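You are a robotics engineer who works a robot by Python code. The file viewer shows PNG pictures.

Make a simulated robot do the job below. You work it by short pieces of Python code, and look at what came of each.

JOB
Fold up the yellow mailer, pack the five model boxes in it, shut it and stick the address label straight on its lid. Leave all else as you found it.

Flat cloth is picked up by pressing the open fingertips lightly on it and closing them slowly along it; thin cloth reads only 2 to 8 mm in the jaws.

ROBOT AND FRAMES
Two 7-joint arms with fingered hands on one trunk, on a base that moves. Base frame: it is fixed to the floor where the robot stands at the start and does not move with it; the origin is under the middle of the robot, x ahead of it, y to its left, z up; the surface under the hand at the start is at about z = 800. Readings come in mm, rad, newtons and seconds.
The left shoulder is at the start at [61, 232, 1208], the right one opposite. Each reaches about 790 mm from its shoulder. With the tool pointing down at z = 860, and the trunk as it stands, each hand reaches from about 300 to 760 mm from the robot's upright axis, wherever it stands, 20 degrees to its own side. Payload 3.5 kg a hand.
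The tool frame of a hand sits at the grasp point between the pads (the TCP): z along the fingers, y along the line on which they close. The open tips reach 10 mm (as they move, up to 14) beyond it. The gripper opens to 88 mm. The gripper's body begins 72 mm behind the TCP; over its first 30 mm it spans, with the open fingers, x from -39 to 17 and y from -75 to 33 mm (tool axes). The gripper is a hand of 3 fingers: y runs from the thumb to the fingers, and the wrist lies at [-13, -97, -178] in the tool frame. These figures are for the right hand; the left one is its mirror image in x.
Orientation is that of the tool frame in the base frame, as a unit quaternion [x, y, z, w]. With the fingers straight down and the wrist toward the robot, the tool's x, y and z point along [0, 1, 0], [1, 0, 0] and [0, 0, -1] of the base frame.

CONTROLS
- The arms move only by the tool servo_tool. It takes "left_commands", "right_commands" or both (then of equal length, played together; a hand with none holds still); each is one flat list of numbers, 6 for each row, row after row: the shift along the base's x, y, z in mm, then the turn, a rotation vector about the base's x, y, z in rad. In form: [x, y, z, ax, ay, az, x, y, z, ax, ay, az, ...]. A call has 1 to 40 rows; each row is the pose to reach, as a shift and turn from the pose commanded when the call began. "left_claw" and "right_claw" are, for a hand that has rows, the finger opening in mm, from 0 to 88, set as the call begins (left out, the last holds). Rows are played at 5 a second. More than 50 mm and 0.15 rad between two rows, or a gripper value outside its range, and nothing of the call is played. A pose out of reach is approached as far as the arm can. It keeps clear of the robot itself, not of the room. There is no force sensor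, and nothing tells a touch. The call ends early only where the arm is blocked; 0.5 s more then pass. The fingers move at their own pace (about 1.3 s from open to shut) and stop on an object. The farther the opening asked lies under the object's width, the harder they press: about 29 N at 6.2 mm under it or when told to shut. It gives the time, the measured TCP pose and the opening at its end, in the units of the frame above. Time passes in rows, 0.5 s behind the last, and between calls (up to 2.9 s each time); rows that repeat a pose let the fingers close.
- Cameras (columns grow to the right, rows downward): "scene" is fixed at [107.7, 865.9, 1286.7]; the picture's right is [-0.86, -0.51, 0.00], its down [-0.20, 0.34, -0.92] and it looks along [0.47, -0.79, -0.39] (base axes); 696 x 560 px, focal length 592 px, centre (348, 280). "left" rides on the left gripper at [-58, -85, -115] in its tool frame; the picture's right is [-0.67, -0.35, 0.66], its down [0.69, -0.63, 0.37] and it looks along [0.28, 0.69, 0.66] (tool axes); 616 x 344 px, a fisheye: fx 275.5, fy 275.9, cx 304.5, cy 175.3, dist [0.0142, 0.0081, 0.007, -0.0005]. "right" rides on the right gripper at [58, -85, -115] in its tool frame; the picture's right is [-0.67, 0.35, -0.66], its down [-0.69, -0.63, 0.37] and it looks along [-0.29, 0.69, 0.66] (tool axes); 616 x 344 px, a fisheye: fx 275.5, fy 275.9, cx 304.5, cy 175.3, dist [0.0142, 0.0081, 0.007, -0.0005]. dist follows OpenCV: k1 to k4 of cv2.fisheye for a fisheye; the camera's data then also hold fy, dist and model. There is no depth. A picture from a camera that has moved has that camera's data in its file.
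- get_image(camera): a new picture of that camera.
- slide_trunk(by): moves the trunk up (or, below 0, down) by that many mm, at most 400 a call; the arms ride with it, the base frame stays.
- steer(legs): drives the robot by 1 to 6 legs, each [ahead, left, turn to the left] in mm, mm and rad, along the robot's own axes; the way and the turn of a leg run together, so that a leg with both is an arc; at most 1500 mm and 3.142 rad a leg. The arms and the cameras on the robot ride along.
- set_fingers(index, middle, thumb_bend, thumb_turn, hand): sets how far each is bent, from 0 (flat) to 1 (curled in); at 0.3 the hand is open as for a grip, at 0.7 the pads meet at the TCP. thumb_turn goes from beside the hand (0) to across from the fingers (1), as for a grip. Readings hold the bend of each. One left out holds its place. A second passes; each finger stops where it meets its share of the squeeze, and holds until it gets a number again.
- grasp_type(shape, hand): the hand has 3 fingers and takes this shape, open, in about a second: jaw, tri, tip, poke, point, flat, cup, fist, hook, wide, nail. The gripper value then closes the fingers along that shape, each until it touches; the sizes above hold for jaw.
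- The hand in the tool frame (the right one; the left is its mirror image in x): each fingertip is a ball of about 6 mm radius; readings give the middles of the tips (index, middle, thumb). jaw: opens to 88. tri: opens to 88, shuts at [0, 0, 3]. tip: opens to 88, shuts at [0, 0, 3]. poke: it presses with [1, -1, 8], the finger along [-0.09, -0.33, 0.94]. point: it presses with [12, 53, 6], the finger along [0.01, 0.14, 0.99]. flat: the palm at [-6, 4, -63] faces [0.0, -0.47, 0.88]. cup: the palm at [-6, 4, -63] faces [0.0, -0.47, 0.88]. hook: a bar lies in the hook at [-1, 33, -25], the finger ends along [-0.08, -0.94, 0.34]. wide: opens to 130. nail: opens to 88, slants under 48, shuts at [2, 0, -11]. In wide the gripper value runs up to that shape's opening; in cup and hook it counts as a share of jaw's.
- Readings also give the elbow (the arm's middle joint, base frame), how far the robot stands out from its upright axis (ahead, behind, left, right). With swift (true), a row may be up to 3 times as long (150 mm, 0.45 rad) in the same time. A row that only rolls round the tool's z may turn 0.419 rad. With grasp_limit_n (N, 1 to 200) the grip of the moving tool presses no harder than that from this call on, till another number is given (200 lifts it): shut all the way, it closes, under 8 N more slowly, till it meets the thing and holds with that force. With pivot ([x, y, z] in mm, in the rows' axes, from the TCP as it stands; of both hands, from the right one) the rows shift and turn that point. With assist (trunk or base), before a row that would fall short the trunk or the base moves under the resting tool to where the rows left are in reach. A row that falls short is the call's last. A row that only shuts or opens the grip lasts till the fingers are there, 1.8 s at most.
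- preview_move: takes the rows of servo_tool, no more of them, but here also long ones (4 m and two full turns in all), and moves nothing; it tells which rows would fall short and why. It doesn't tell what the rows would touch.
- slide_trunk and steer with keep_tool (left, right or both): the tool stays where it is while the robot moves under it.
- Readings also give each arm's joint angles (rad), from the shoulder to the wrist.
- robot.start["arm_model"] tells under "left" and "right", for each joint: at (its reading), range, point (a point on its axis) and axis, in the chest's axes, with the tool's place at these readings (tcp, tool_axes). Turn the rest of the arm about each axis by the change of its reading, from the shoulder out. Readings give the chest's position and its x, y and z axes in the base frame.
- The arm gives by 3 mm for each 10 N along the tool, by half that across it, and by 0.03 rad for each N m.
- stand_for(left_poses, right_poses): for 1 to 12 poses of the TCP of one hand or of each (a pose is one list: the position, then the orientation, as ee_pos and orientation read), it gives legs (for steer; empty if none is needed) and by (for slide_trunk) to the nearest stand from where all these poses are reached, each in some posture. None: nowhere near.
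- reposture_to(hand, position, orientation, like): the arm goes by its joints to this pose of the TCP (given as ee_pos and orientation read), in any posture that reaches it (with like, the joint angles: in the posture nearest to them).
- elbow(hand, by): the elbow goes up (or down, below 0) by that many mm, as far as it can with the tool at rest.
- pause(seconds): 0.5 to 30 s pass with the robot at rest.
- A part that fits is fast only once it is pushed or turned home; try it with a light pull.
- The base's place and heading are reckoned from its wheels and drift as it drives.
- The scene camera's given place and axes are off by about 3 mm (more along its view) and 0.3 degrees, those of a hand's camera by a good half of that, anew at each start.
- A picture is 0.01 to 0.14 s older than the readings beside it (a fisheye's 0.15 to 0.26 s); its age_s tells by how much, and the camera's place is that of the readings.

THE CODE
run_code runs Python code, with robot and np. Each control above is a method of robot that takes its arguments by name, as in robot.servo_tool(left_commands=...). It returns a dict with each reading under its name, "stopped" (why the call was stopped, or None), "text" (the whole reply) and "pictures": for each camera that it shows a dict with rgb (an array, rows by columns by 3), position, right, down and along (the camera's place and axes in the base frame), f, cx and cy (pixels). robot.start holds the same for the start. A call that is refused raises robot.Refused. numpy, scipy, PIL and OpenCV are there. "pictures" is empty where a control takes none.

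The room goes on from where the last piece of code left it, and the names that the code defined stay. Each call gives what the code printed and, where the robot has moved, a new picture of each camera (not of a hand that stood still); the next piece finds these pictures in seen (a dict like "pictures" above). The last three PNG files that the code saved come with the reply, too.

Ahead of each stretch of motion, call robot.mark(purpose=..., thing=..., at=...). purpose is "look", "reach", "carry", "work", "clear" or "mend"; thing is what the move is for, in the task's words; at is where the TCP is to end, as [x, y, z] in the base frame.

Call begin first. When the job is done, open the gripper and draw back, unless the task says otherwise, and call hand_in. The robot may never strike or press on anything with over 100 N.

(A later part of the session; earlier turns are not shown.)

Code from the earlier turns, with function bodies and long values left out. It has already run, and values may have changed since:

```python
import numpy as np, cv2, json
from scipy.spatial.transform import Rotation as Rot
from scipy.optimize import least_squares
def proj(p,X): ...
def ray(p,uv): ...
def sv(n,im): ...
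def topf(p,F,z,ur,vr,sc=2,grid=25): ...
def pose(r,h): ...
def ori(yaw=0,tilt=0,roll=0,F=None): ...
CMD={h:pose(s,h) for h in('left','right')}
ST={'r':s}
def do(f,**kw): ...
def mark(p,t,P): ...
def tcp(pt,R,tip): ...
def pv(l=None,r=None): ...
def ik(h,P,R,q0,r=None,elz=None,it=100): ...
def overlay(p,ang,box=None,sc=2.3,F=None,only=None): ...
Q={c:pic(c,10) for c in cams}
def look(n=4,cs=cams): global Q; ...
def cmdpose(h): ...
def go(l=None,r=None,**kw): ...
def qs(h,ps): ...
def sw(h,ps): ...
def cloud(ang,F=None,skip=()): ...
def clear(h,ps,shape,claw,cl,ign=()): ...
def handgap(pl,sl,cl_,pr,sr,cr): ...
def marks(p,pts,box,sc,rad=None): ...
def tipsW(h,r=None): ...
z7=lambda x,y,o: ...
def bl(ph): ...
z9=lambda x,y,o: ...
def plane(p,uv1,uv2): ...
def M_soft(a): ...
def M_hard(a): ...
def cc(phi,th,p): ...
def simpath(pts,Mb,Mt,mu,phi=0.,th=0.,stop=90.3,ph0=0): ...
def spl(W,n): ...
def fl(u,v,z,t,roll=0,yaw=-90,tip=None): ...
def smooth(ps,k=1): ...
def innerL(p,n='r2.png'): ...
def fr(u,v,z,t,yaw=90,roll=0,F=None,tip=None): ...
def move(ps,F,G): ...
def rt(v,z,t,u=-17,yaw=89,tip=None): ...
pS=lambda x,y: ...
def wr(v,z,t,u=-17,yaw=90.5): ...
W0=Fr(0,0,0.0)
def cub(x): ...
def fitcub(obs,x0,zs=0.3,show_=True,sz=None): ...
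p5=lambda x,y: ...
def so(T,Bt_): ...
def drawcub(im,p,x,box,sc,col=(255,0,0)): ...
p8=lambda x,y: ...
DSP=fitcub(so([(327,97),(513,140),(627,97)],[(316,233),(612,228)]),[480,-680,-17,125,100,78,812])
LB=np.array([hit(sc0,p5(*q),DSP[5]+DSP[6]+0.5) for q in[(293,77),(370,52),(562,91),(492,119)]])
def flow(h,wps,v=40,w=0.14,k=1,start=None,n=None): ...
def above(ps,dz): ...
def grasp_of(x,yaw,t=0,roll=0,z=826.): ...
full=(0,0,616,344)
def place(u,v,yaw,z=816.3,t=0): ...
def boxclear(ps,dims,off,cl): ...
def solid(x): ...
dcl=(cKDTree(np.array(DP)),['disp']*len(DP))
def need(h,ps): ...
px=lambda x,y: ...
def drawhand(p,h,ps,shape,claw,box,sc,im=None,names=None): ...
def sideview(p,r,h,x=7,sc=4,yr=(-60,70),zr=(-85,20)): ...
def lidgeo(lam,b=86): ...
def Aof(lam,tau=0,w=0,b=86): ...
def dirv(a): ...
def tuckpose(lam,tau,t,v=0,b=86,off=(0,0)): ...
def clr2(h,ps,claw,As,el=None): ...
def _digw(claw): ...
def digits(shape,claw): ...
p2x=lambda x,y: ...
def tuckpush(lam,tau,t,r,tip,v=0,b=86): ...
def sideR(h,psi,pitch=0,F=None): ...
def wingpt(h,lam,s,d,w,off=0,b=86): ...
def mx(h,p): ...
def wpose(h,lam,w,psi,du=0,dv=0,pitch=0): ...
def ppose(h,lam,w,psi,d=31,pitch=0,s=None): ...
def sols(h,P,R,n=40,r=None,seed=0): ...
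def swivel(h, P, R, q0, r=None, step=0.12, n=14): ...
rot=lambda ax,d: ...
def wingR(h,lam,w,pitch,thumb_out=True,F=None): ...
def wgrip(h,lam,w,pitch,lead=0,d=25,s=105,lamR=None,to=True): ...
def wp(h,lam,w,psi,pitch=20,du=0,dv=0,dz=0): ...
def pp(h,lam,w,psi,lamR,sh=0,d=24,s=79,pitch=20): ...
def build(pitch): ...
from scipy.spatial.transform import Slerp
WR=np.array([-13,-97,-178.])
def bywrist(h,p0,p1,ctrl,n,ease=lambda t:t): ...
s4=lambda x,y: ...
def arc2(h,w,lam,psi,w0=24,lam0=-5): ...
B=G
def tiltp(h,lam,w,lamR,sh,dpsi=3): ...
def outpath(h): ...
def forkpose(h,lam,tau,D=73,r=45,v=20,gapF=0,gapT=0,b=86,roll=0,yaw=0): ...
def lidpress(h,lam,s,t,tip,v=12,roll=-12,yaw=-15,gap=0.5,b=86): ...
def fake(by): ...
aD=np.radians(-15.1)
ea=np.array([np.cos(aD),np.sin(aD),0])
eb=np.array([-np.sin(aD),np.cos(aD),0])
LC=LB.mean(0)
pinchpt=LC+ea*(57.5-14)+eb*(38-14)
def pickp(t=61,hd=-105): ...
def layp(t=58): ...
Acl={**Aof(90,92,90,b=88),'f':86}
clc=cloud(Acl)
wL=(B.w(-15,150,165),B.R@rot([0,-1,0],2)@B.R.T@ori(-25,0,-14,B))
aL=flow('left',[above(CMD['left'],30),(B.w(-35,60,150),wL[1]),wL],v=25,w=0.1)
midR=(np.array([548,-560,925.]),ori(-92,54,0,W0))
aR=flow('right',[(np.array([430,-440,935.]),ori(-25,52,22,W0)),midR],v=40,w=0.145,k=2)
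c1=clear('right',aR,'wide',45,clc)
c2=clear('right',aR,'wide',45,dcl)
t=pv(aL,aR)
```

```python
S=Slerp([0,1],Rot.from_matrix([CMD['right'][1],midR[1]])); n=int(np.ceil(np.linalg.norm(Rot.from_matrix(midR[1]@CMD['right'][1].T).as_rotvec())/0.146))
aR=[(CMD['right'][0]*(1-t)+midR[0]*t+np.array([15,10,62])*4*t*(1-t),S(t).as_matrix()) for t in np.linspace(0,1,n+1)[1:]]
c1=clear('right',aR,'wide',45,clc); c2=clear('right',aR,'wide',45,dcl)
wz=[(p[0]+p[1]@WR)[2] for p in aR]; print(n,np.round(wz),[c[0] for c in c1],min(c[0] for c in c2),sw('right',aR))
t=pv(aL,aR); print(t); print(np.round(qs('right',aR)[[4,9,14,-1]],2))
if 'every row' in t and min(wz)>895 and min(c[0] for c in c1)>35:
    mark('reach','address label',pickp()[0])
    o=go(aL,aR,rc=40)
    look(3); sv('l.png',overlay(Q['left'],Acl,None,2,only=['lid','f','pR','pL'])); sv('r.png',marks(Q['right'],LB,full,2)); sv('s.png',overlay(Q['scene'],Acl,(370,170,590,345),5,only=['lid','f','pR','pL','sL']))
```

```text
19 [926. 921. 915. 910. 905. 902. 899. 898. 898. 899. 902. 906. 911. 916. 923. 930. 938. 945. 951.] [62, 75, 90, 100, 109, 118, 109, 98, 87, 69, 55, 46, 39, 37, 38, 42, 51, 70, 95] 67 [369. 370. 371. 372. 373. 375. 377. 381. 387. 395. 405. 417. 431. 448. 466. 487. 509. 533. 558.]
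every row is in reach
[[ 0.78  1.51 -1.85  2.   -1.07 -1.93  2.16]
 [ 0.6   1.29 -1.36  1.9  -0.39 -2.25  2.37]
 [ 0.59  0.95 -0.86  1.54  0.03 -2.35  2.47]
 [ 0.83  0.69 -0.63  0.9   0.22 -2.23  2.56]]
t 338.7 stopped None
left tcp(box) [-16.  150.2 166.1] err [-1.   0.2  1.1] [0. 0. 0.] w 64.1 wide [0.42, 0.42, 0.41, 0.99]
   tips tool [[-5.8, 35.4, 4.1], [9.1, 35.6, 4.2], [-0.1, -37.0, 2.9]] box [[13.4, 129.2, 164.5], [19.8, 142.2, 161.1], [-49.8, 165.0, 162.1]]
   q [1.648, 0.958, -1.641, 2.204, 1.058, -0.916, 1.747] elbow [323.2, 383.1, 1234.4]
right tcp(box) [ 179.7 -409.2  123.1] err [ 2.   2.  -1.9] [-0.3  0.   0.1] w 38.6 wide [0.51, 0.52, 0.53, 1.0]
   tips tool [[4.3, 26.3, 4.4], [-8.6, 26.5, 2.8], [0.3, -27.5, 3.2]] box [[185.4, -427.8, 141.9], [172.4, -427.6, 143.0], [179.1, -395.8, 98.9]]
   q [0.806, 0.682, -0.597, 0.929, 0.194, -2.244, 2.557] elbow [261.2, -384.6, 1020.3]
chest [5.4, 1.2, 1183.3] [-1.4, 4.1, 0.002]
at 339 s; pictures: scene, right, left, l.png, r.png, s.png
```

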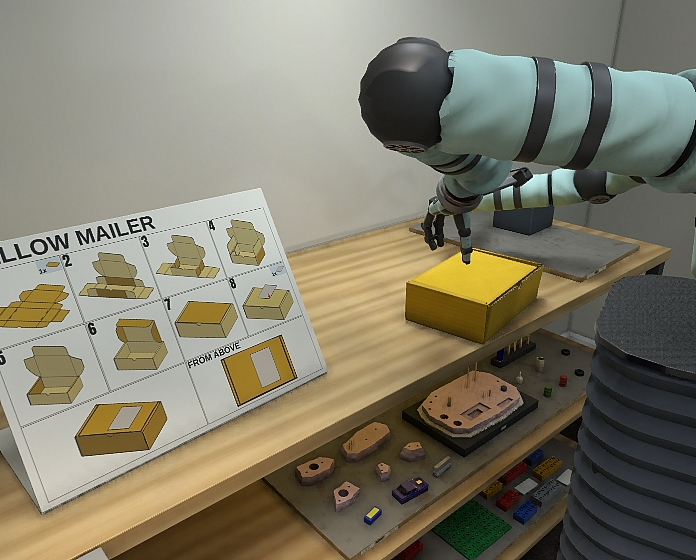

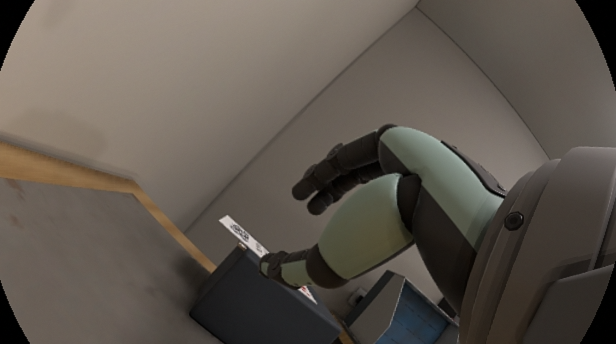

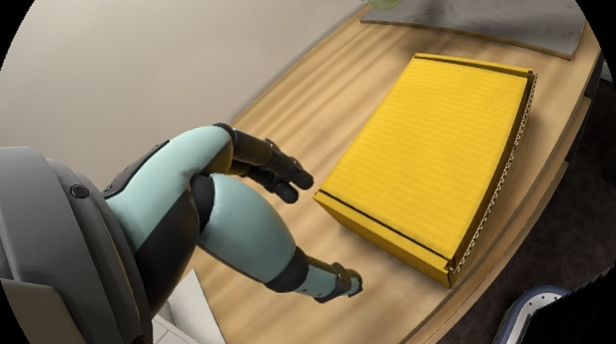

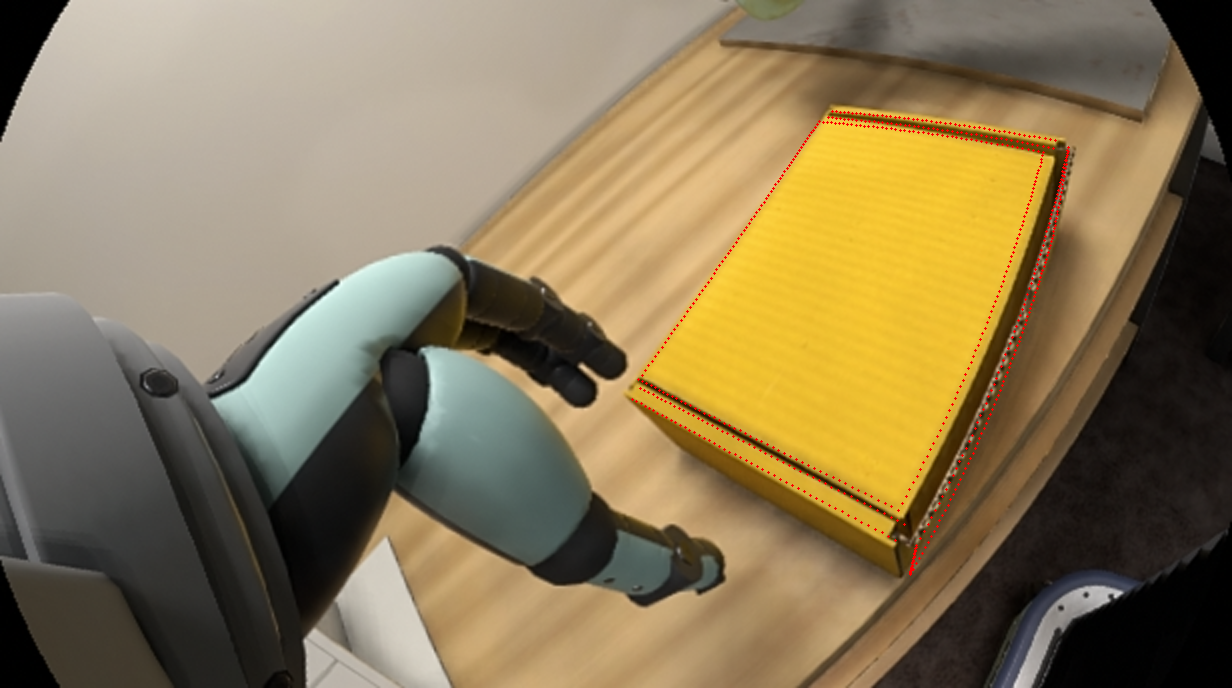

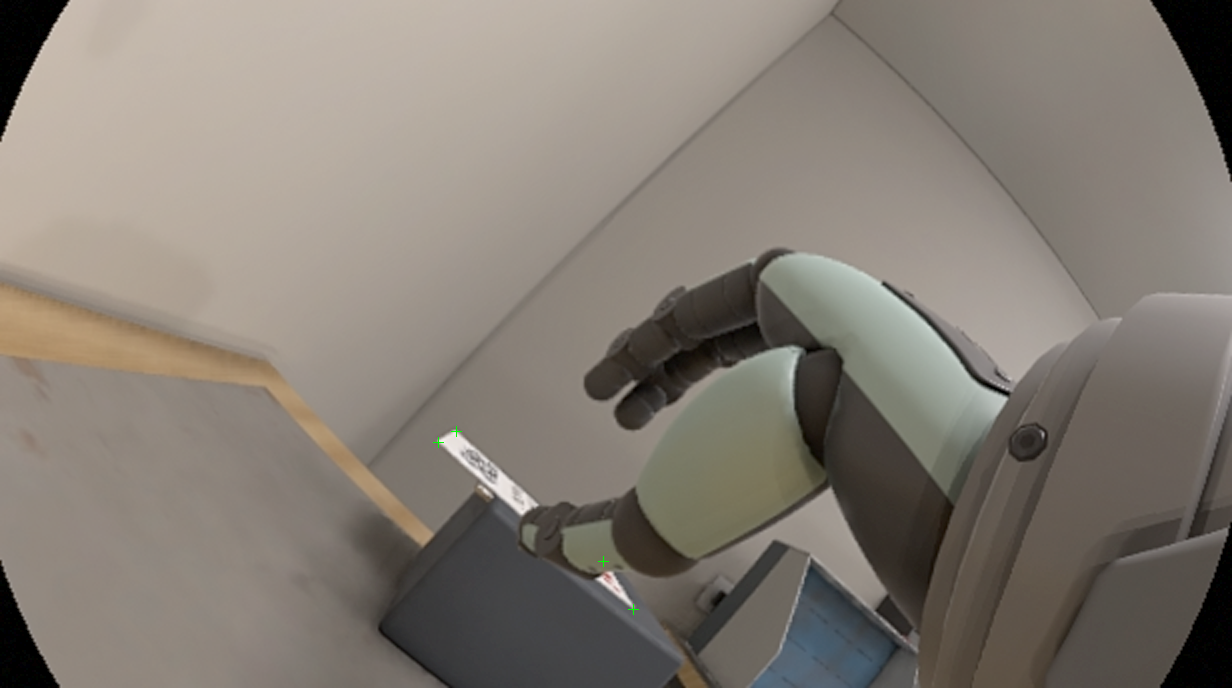

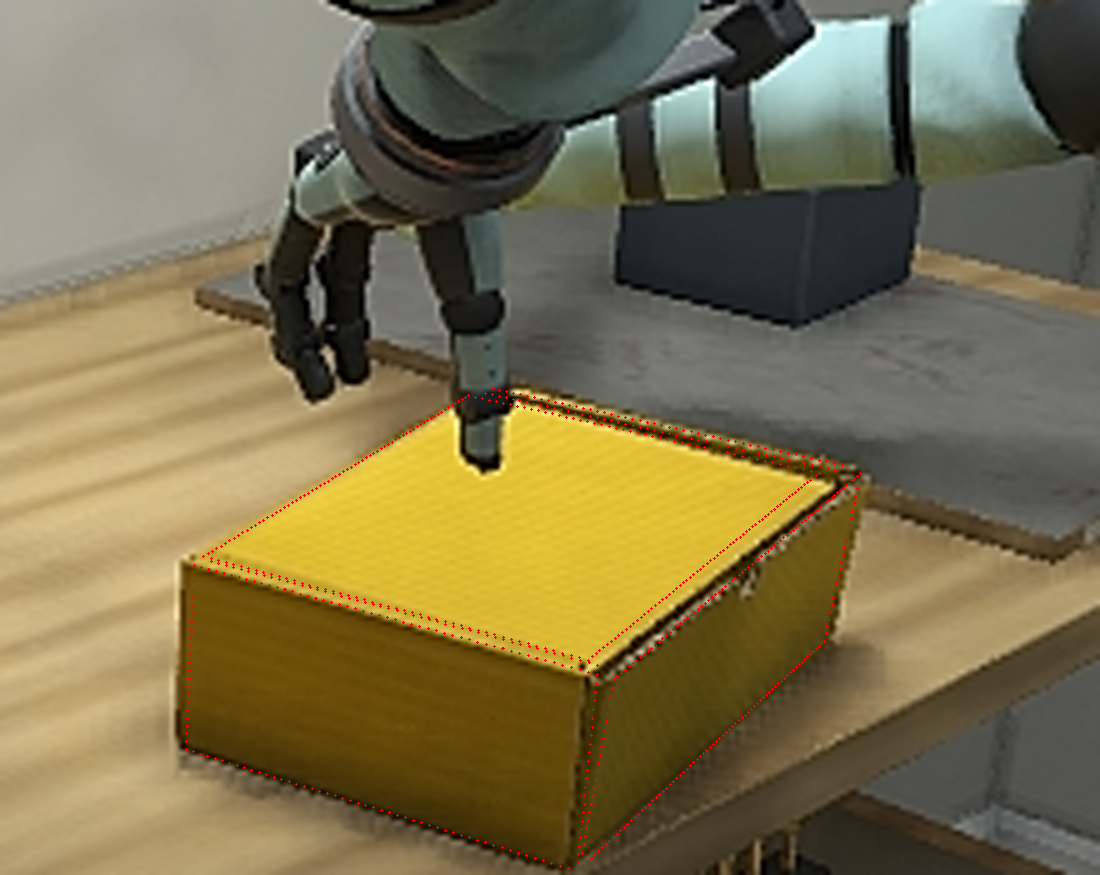

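```python
pr=Q['right']; pLab0=pr
bx=(180,195,360,344); im=marks(pr,LB,bx,6); drawcub(im,pr,DSP,bx,6); sv('r.png',im)
sv('top.png',topf(Q['left'],B,74.5,(-110,110),(-140,140),3.5))
```

```text
at 339 s; pictures: r.png, top.png
```

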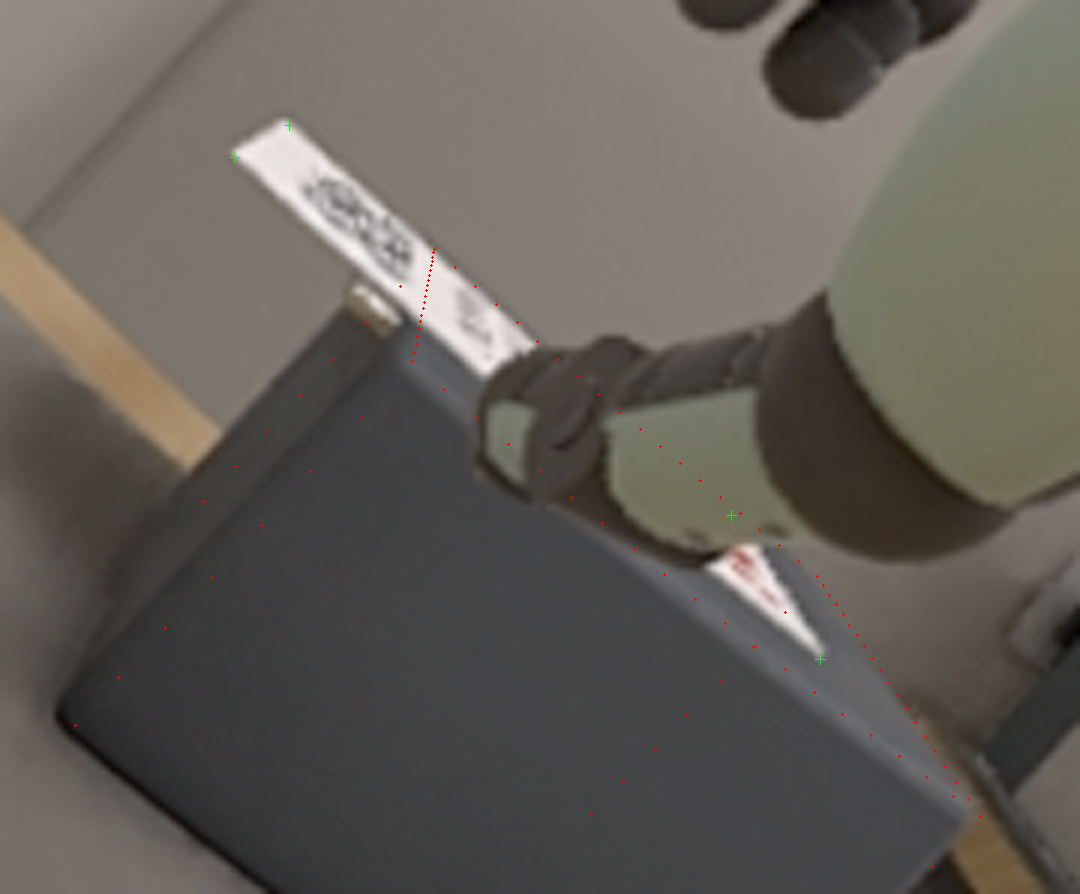

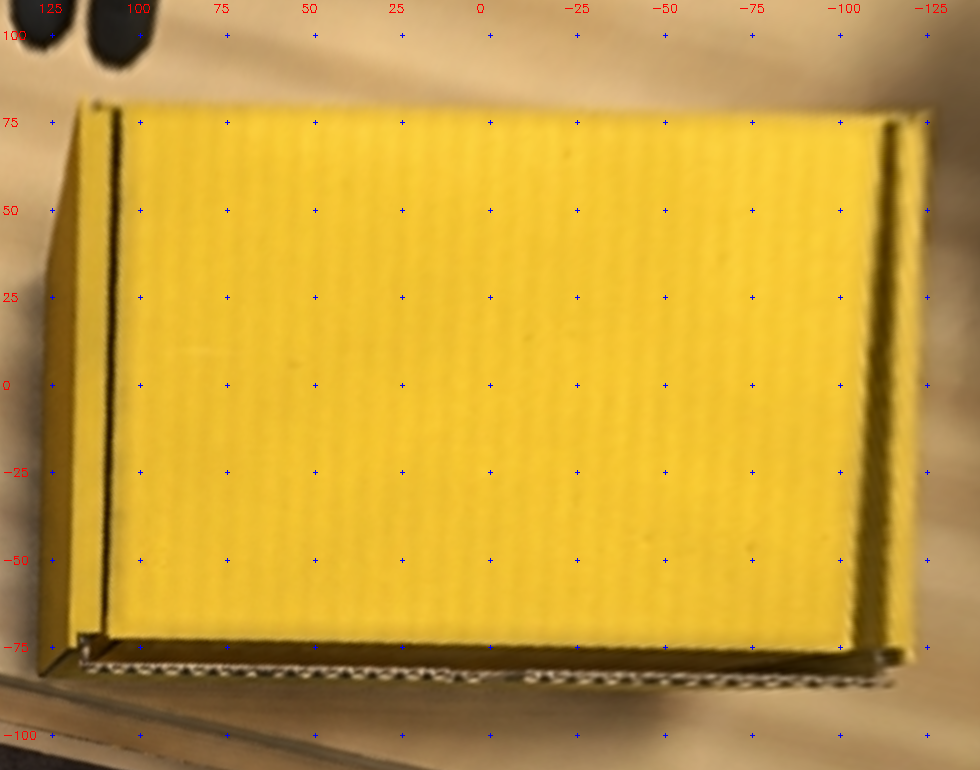

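```python
p6=lambda x,y:(np.array([x,y])+.5)/6-.5+[180,195]
def hitp(p,uv,X0,n):
    d=ray(p,uv); d=d[-1] if isinstance(d,tuple) else d; o_=np.array(p['position']); return o_+d*((X0-o_)@n)/(d@n)
for nm,uv in(('label near corner',p6(230,157)),('bar tip',p6(346,292)),('bar root',p6(385,335)),('bar tip top',p6(356,280))):
    print(nm,[np.round([(X-LC)@ea,(X-LC)@eb,X[2]],1).tolist() for X in[hitp(pr,uv,LC+eb*b_,eb) for b_ in(38,44,50)]])
print('corner',[np.round([(X-LC)@ea,(X-LC)@eb,X[2]],1).tolist() for X in[hitp(pr,p6(58,712),np.array([0,0,812.]),np.array([0,0,1.]))]])
print([np.round([(X-LC)@ea,(X-LC)@eb,X[2]],1).tolist() for X in cub(DSP)[:4]])
```

```text
label near corner [[58.3, 38.0, 884.3], [58.0, 44.0, 885.3], [57.7, 50.0, 886.2]]
bar tip [[32.8, 38.0, 881.3], [33.1, 44.0, 882.4], [33.4, 50.0, 883.4]]
bar root [[24.4, 38.0, 880.5], [24.9, 44.0, 881.5], [25.4, 50.0, 882.5]]
bar tip top [[32.9, 38.0, 883.7], [33.2, 44.0, 884.6], [33.5, 50.0, 885.6]]
corner [[24.3, 62.0, 812.0]]
[[-85.9, -54.9, 884.4], [20.9, -55.4, 884.4], [21.4, 61.6, 884.4], [-85.4, 62.1, 884.4]]
at 339 s; pictures: none, as the robot has not moved
```

```python
pinchpt=LC+ea*46.5+eb*24; pinchpt[2]=884.5
mark('reach','address label',pickp()[0])
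o=do('slide_trunk',by=-115,keep_tool='both')
for h in('left','right'): print(np.round(cmdpose(h),1))
pk=pickp(61,-105.1)
back=lambda d,dz=0:(pk[0]+eb*d+[0,0,dz],pk[1])
ap=flow('right',[back(58,6),back(30,0)],v=30,w=0.12)
print(len(ap),pv(None,ap+[back(12),pk]),sw('right',[pk]))
q=np.array(ST['r']['right_joint angles'])
for P,R in ap+[pk]:
    q,ok,pts=ik('right',P,R,q); print(ok,np.round(q,2),np.round(pts[3]),np.round(P+R@WR))
```

```text
t 341.1 stopped None
left tcp(box) [-15.5 148.5 169. ] err [-0.5 -1.5  4. ] [ 0.1 -0.1  0. ] w 64.1 wide [0.42, 0.42, 0.41, 0.99]
   tips tool [[-5.8, 35.4, 4.1], [9.1, 35.6, 4.2], [-0.1, -37.0, 2.9]] box [[13.8, 127.6, 167.5], [20.2, 140.6, 164.0], [-49.3, 163.4, 165.0]]
   q [2.122, 1.155, -1.522, 2.374, 1.543, -1.042, 1.721] elbow [332.0, 394.2, 1195.6]
right tcp(box) [ 177.8 -410.9  125. ] err [0.1 0.4 0. ] [-0.3 -0.1  0.1] w 38.6 wide [0.51, 0.52, 0.53, 1.0]
   tips tool [[4.3, 26.3, 4.4], [-8.6, 26.5, 2.8], [0.3, -27.5, 3.2]] box [[183.4, -429.4, 143.8], [170.5, -429.2, 144.9], [177.2, -397.4, 100.8]]
   q [0.794, 0.888, -0.286, 1.518, 0.323, -2.573, 2.347] elbow [267.1, -440.3, 902.2]
chest [50.5, -0.7, 1062.5] [-1.4, 4.1, 0.002]
[ 0.5  0.6 -3.2]
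[ 0.5  0.3 -0.2]
4 every row is in reach [564.]
True [ 0.85  0.87 -0.34  1.33  0.27 -2.54  2.41] [ 284. -428.  907.] [ 564. -374.  930.]
True [ 0.91  0.84 -0.39  1.13  0.23 -2.5   2.46] [ 299. -417.  913.] [ 585. -391.  910.]
True [ 0.97  0.83 -0.44  0.96  0.2  -2.44  2.5 ] [ 311. -410.  921.] [ 597. -411.  895.]
True [ 0.99  0.85 -0.48  0.87  0.2  -2.36  2.5 ] [ 313. -413.  927.] [ 596. -433.  887.]
True [ 0.99  0.9  -0.51  0.83  0.2  -2.27  2.48] [ 308. -424.  935.] [ 589. -462.  887.]
at 341 s; pictures: scene
```

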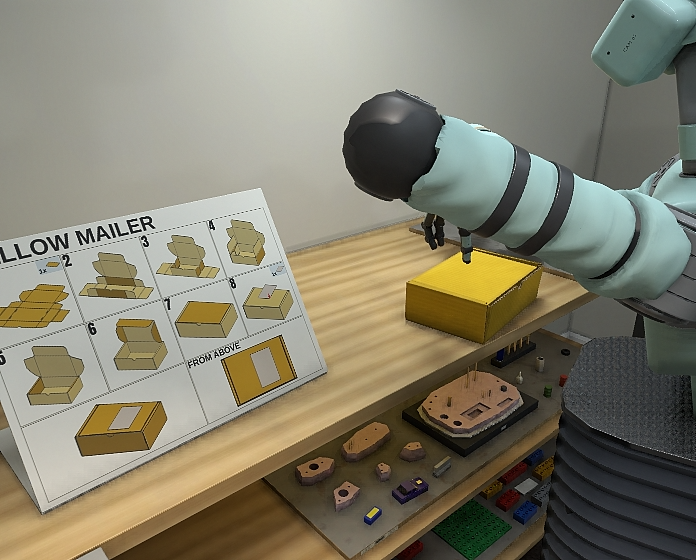

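```python
print(ST['r']['clock'], np.round(CMD['right'][0],1))
ap=flow('right',[back(58,6),back(26,0)],v=30,w=0.12)
t=pv(None,ap); print(t)
if 'every row' in t:
    mark('reach','address label',pk[0])
    o=go(None,ap)
    look(4); pr=Q['right']
    bx=(170,130,370,344); im=marks(pr,list(LB)+[pinchpt],bx,4.5); sv('r.png',im)
    print([np.round([(X-LC)@ea,(X-LC)@eb,X[2]],1).tolist() for X in tipsW('right')])
```

```text
341.1 [ 548. -560.  925.]
every row is in reach
t 342.4 stopped None
left tcp(box) [-15.6 148.5 167.5] err [-0.6 -1.5  2.5] [ 0.1 -0.1  0. ] w 64.1 wide [0.42, 0.42, 0.41, 0.99]
   tips tool [[-5.8, 35.4, 4.1], [9.1, 35.6, 4.2], [-0.1, -37.0, 2.9]] box [[13.7, 127.5, 166.0], [20.1, 140.6, 162.5], [-49.4, 163.4, 163.5]]
   q [2.121, 1.154, -1.524, 2.374, 1.539, -1.042, 1.723] elbow [331.9, 398.2, 1194.4]
right tcp(box) [ 194.6 -486.7   85.3] err [ 1.9 -0.9 -0.4] [-0.2  0.1 -0.1] w 38.6 wide [0.51, 0.52, 0.53, 1.0]
   tips tool [[4.3, 26.3, 4.4], [-8.6, 26.5, 2.8], [0.3, -27.5, 3.2]] box [[196.2, -503.7, 106.2], [183.7, -500.4, 107.2], [196.5, -476.5, 59.6]]
   q [0.979, 0.852, -0.445, 0.888, 0.157, -2.347, 2.47] elbow [307.6, -415.6, 926.0]
chest [50.2, -1.0, 1062.6] [-1.4, 4.1, 0.002]
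[[52.8, 35.1, 906.2], [39.9, 36.4, 907.2], [48.7, 62.0, 859.6]]
at 342 s; pictures: scene, right, r.png
```

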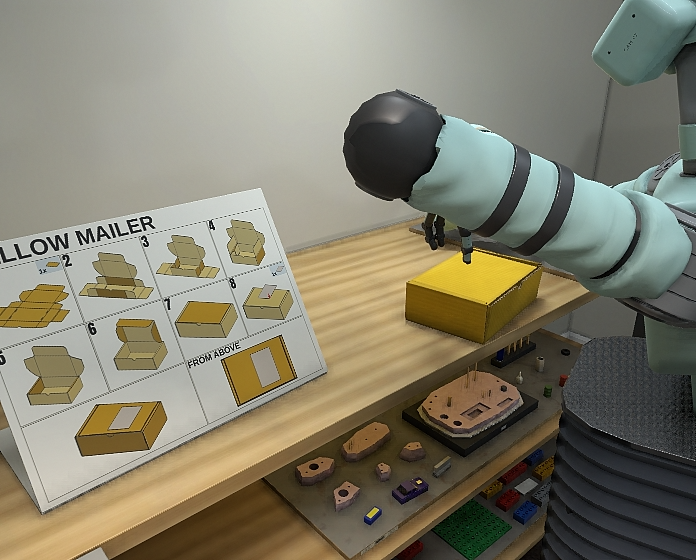

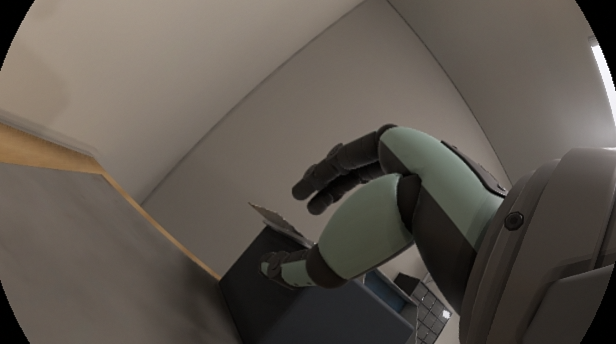

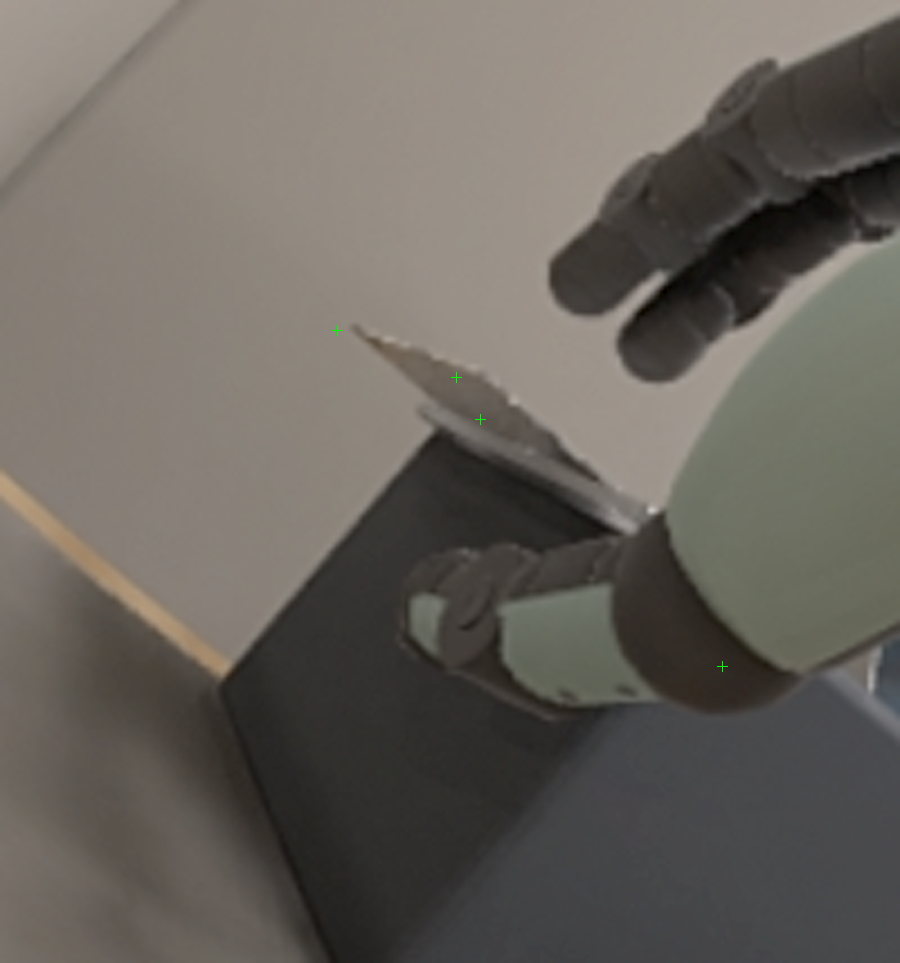

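```python
p45=lambda x,y:(np.array([x,y])+.5)/4.5-.5+[170,130]
loc=lambda X:np.round([(X-LC)@ea,(X-LC)@eb,X[2]],1).tolist()
print('far corner',loc(hitp(pr,p45(351,325),LC-eb*38,eb)),'near corner',loc(hitp(pr,p45(478,372),LC+eb*38,eb)))
print('bar far tip',loc(hitp(pr,p45(419,410),LC-eb*44,eb)),'bar near',loc(hitp(pr,p45(645,515),LC+eb*44,eb)))
sv('r.png',marks(pr,[],(235,190,325,260),11))
```

```text
far corner [57.1, -38.0, 887.5] near corner [55.9, 38.0, 887.5]
bar far tip [33.9, -44.0, 884.7] bar near [26.1, 44.0, 887.6]
at 342 s; pictures: r.png
```

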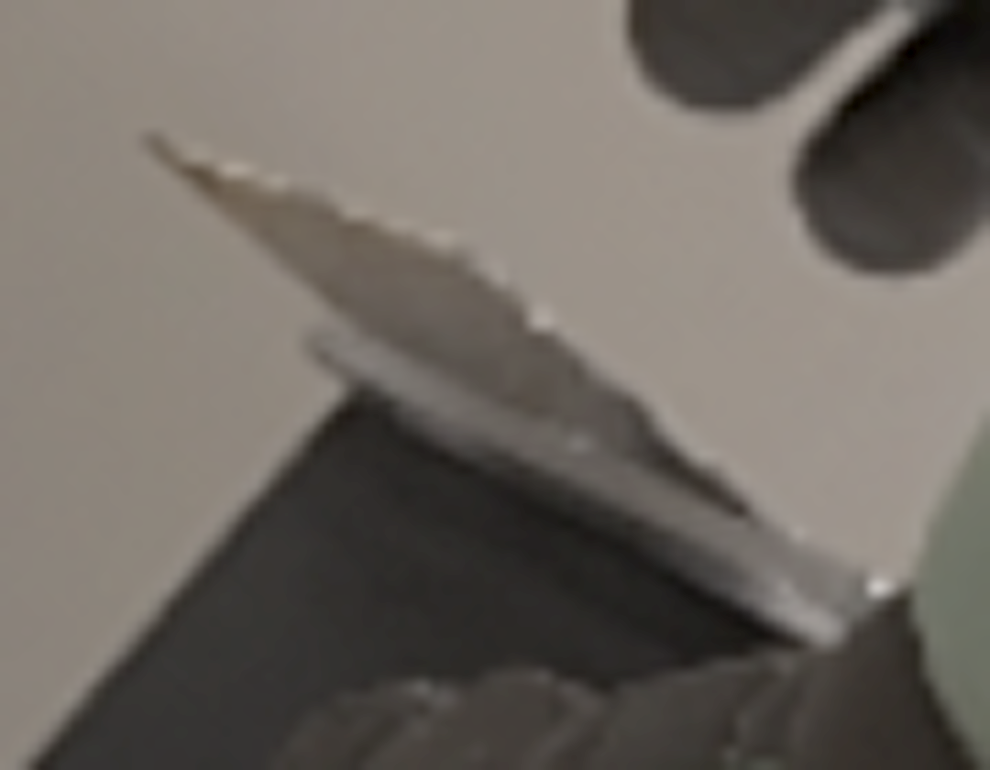

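```python
pk=(pk[0]-ea*3.4+[0,0,3.0],pk[1])
ps=[back(14),back(4),pk]
t=pv(None,ps); print(t)
if 'every row' in t:
    mark('reach','address label',pk[0])
    o=go(None,ps,quiet=True); print(o['stopped'],[loc(X) for X in tipsW('right')])
    if not o['stopped']:
        o=go(None,[pk],rc=0,grasp_limit_n=15)
        look(4); pr=Q['right']; print([loc(X) for X in tipsW('right')])
        sv('r.png',marks(pr,[],(190,130,390,344),4.5))
```

```text
every row is in reach
None [[47.4, 10.5, 910.9], [34.5, 11.8, 911.9], [43.2, 37.5, 864.4]]
t 346.0 stopped None
left tcp(box) [-16.2 149.6 166.4] err [-1.2 -0.4  1.4] [ 0.1 -0.1  0. ] w 64.1 wide [0.42, 0.42, 0.41, 0.99]
   tips tool [[-5.8, 35.4, 4.1], [9.1, 35.6, 4.2], [-0.1, -37.0, 2.9]] box [[13.2, 128.7, 164.9], [19.6, 141.7, 161.4], [-49.9, 164.5, 162.4]]
   q [2.119, 1.155, -1.524, 2.374, 1.539, -1.04, 1.719] elbow [331.7, 395.0, 1195.1]
right tcp(box) [ 184.4 -512.2   88.6] err [-0.9 -1.2 -0.1] [-0.1  0.1  0.1] w 0.0 wide [0.68, 0.7, 0.7, 1.0]
   tips tool [[3.6, 3.6, 3.8], [-9.2, 5.3, 2.8], [-0.2, -4.2, 2.2]] box [[187.1, -517.8, 89.9], [174.5, -515.7, 91.9], [184.2, -512.1, 83.9]]
   q [0.948, 0.906, -0.443, 0.904, 0.161, -2.29, 2.443] elbow [297.9, -429.8, 930.4]
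chest [48.8, -1.5, 1060.6] [-1.4, 4.1, 0.002]
[[46.1, 19.8, 889.9], [33.3, 19.8, 891.9], [42.2, 24.9, 883.9]]
at 346 s; pictures: scene, right, r.png
```

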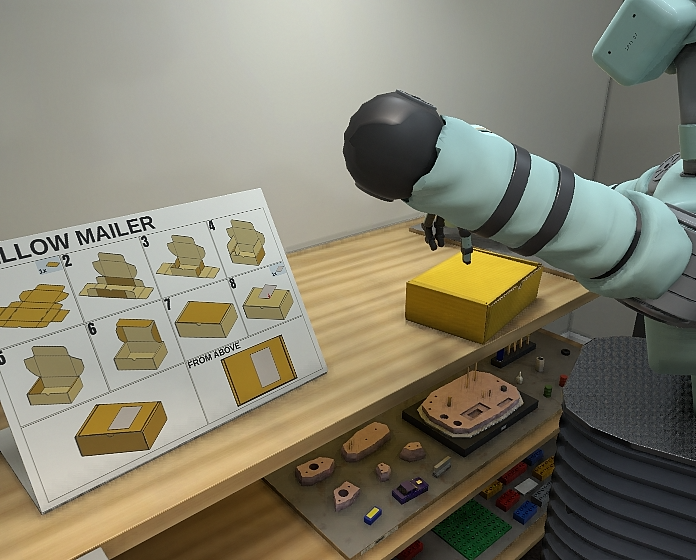

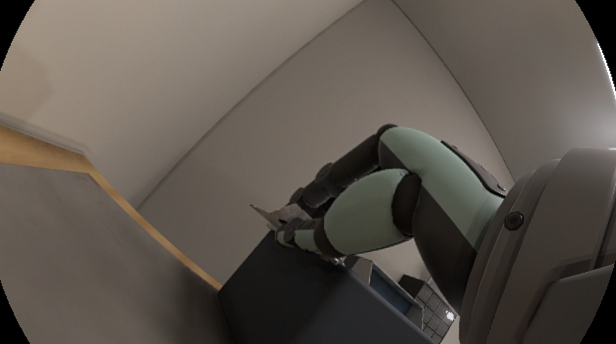

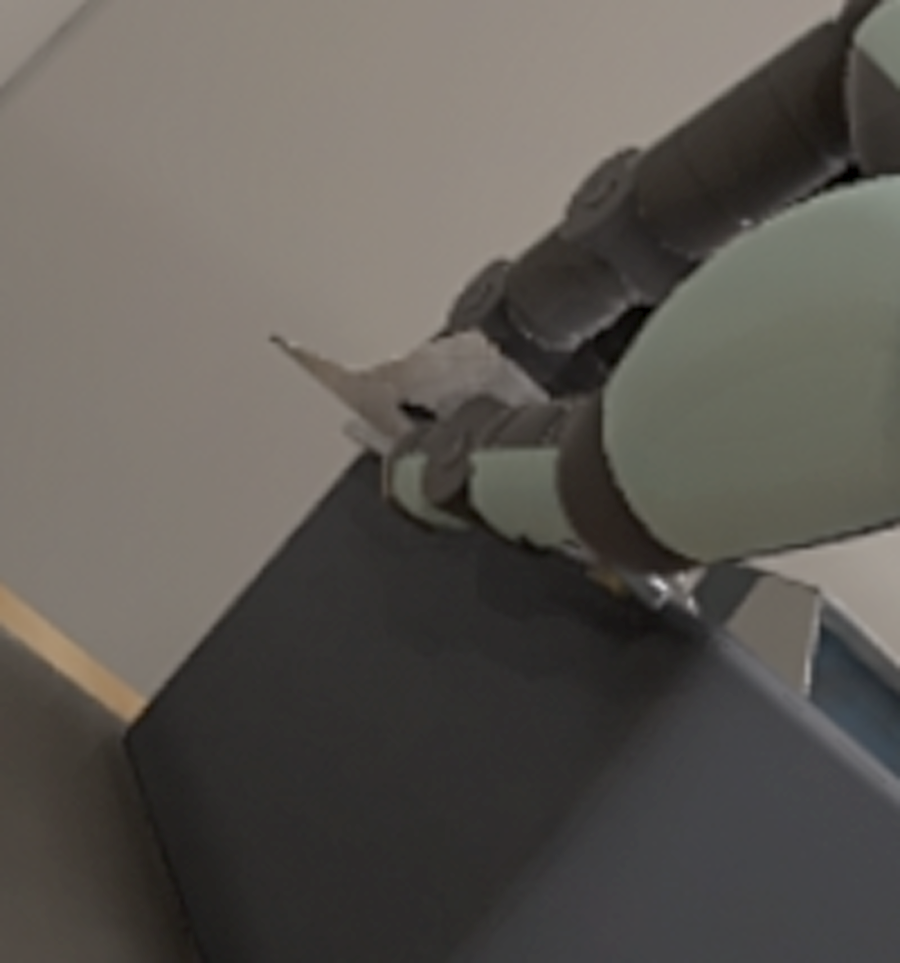

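```python
def peel(da,dz,r=0): return (pk[0]+ea*da+[0,0,dz],rot(-eb,r)@pk[1])
ps=[peel(-0.5,5,1),peel(-2,12,3),peel(-6,20,6),peel(-10,30,9),peel(-14,41,12)]
t=pv(None,ps); print(t,[c[0] for c in clear('right',ps,'wide',0,dcl,ign=('ix1','md1','th1'))])
if 'every row' in t:
    mark('work','address label',ps[-1][0])
    o=go(None,ps)
    look(4); pr=Q['right']
    im=marks(pr,LB,(150,120,450,344),3.5); drawcub(im,pr,DSP,(150,120,450,344),3.5); sv('r.png',im)
```

```text
every row is in reach [0, 5, 11, 21, 32]
t 347.4 stopped None
left tcp(box) [-16.2 149.7 166.5] err [-1.2 -0.3  1.5] [ 0.1 -0.1  0. ] w 64.1 wide [0.42, 0.42, 0.41, 0.99]
   tips tool [[-5.8, 35.4, 4.1], [9.1, 35.6, 4.2], [-0.1, -37.0, 2.9]] box [[13.2, 128.8, 165.0], [19.6, 141.8, 161.5], [-49.9, 164.6, 162.5]]
   q [2.114, 1.154, -1.525, 2.374, 1.534, -1.038, 1.719] elbow [331.7, 395.0, 1195.1]
right tcp(box) [ 170.4 -508.4  129.5] err [-1.   0.4 -0.2] [ 0.2 -0.1 -0.1] w 0.0 wide [0.7, 0.71, 0.7, 1.0]
   tips tool [[4.5, 3.6, 3.8], [-9.2, 5.3, 2.8], [-1.0, -3.8, 2.2]] box [[173.6, -514.0, 131.7], [160.0, -511.8, 130.8], [170.3, -508.4, 125.0]]
   q [0.878, 0.937, -0.307, 1.096, 0.171, -2.421, 2.59] elbow [283.1, -443.6, 930.0]
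chest [50.1, -1.6, 1061.5] [-1.4, 4.1, 0.002]
at 347 s; pictures: scene, right, r.png
```

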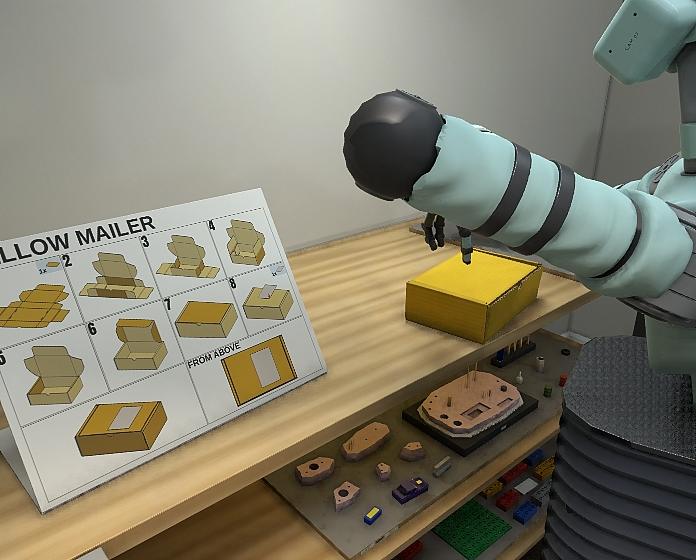

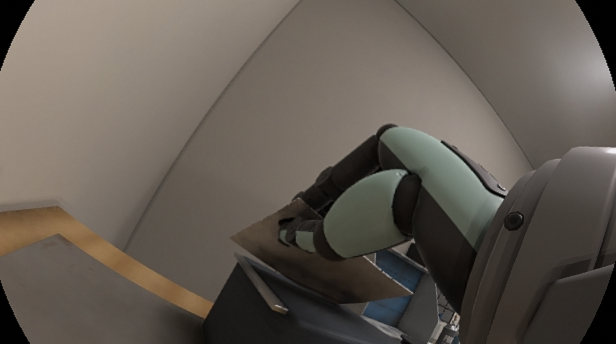

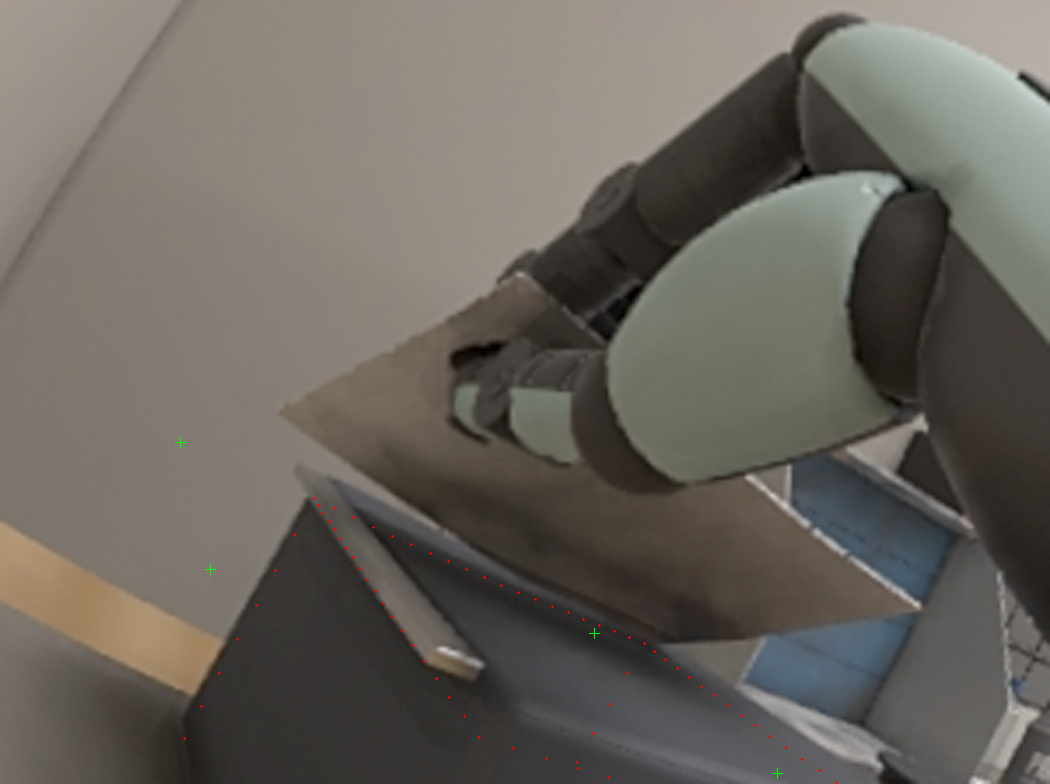

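```python
ps=[peel(-17,52,12),peel(-19,64,11),peel(-20,78,9)]
t=pv(None,ps); print(t)
if 'every row' in t:
    mark('carry','address label',B.w(-44,-44,95))
    o=go(None,ps)
    look(4); pr=Q['right']
    im=marks(pr,LB,(150,120,450,344),3.5); drawcub(im,pr,DSP,(150,120,450,344),3.5); sv('r.png',im)
    print(proj(Q['left'],pose(o,'right')[0]),proj(Q['scene'],pose(o,'right')[0]))
```

```text
every row is in reach
t 348.4 stopped None
left tcp(box) [-16.  149.8 166.4] err [-1.  -0.2  1.4] [ 0.1 -0.1  0. ] w 64.1 wide [0.42, 0.42, 0.41, 0.99]
   tips tool [[-5.8, 35.4, 4.1], [9.1, 35.6, 4.2], [-0.1, -37.0, 2.9]] box [[13.4, 128.8, 164.9], [19.8, 141.8, 161.4], [-49.7, 164.6, 162.4]]
   q [2.114, 1.154, -1.525, 2.374, 1.534, -1.038, 1.719] elbow [331.7, 395.0, 1195.1]
right tcp(box) [ 165.2 -507.1  165.7] err [-0.2  0.7 -1. ] [ 0.   0.1 -0. ] w 0.0 wide [0.7, 0.71, 0.7, 1.0]
   tips tool [[4.5, 3.6, 3.8], [-9.2, 5.3, 2.8], [-1.0, -3.8, 2.2]] box [[168.6, -512.8, 167.7], [155.0, -510.5, 167.5], [164.9, -507.1, 161.2]]
   q [0.874, 0.988, -0.272, 1.197, 0.195, -2.459, 2.463] elbow [278.2, -452.4, 940.1]
chest [50.3, -1.6, 1061.5] [-1.4, 4.1, 0.002]
[429.94161035 -76.29143354] [505.2499961  166.19622888]
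at 348 s; pictures: scene, right, r.png
```

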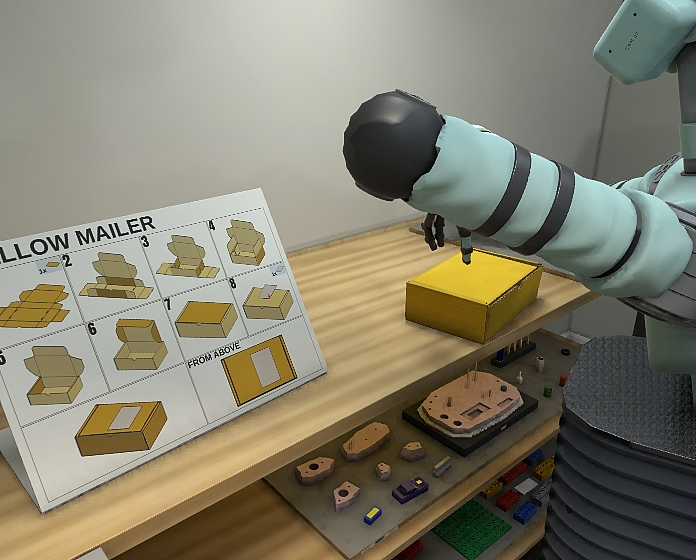

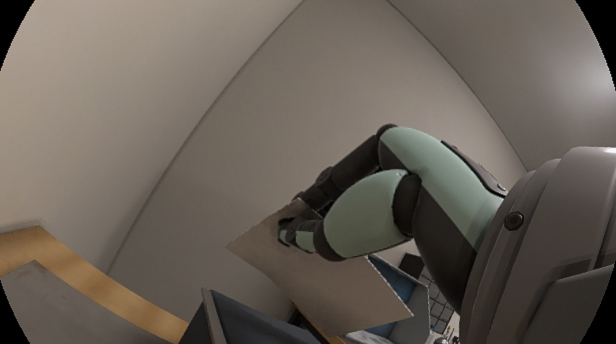

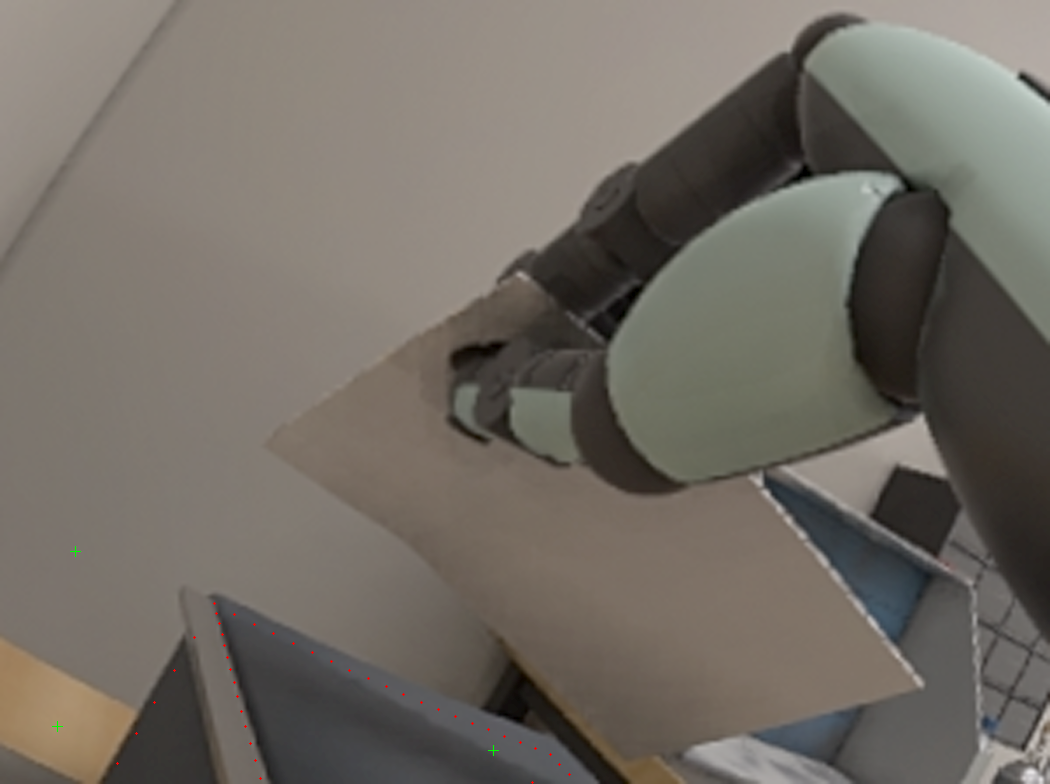

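```python
p35=lambda x,y:(np.array([x,y])+.5)/3.5-.5+[150,120]
cor=[p35(518,272),p35(266,443),p35(622,761),p35(924,686)]
P,R=pose(ST['r'],'right'); o_=np.array(pr['position']); rays=[ray(pr,c) for c in cor]
def rs(d):
    X=[o_+r*x for r,x in zip(rays,d)]; L=lambda i,j:np.linalg.norm(X[i]-X[j])
    return [L(0,1)-75.5,L(3,2)-76,L(0,3)-115,L(1,2)-114.5,(L(0,2)-137)*0.5,(L(1,3)-137.5)*0.5,(np.linalg.norm(X[0]-(P+R@[0,0,3]))-19)*0.5]
sol=least_squares(rs,[135,195,255,200]); X=np.array([o_+r*x for r,x in zip(rays,sol.x)]); print(np.round(sol.fun,1))
LT=(X-P)@R; print('tool',np.round(LT,1)); print([loc(x) for x in X],loc(P))
```

```text
[-0.4  1.7  0.7 -1.4 -0.6  0.9  1. ]
tool [[  12.6    5.5  -12.7]
 [  10.2   -9.4   60.8]
 [-101.7  -23.9   54.3]
 [-101.9   -8.1  -21.8]]
[[33.5, 35.3, 978.5], [38.7, -21.7, 930.0], [-70.4, -9.0, 903.2], [-78.4, 49.8, 953.3]] [22.7, 26.9, 965.7]
at 348 s; pictures: none, as the robot has not moved
```

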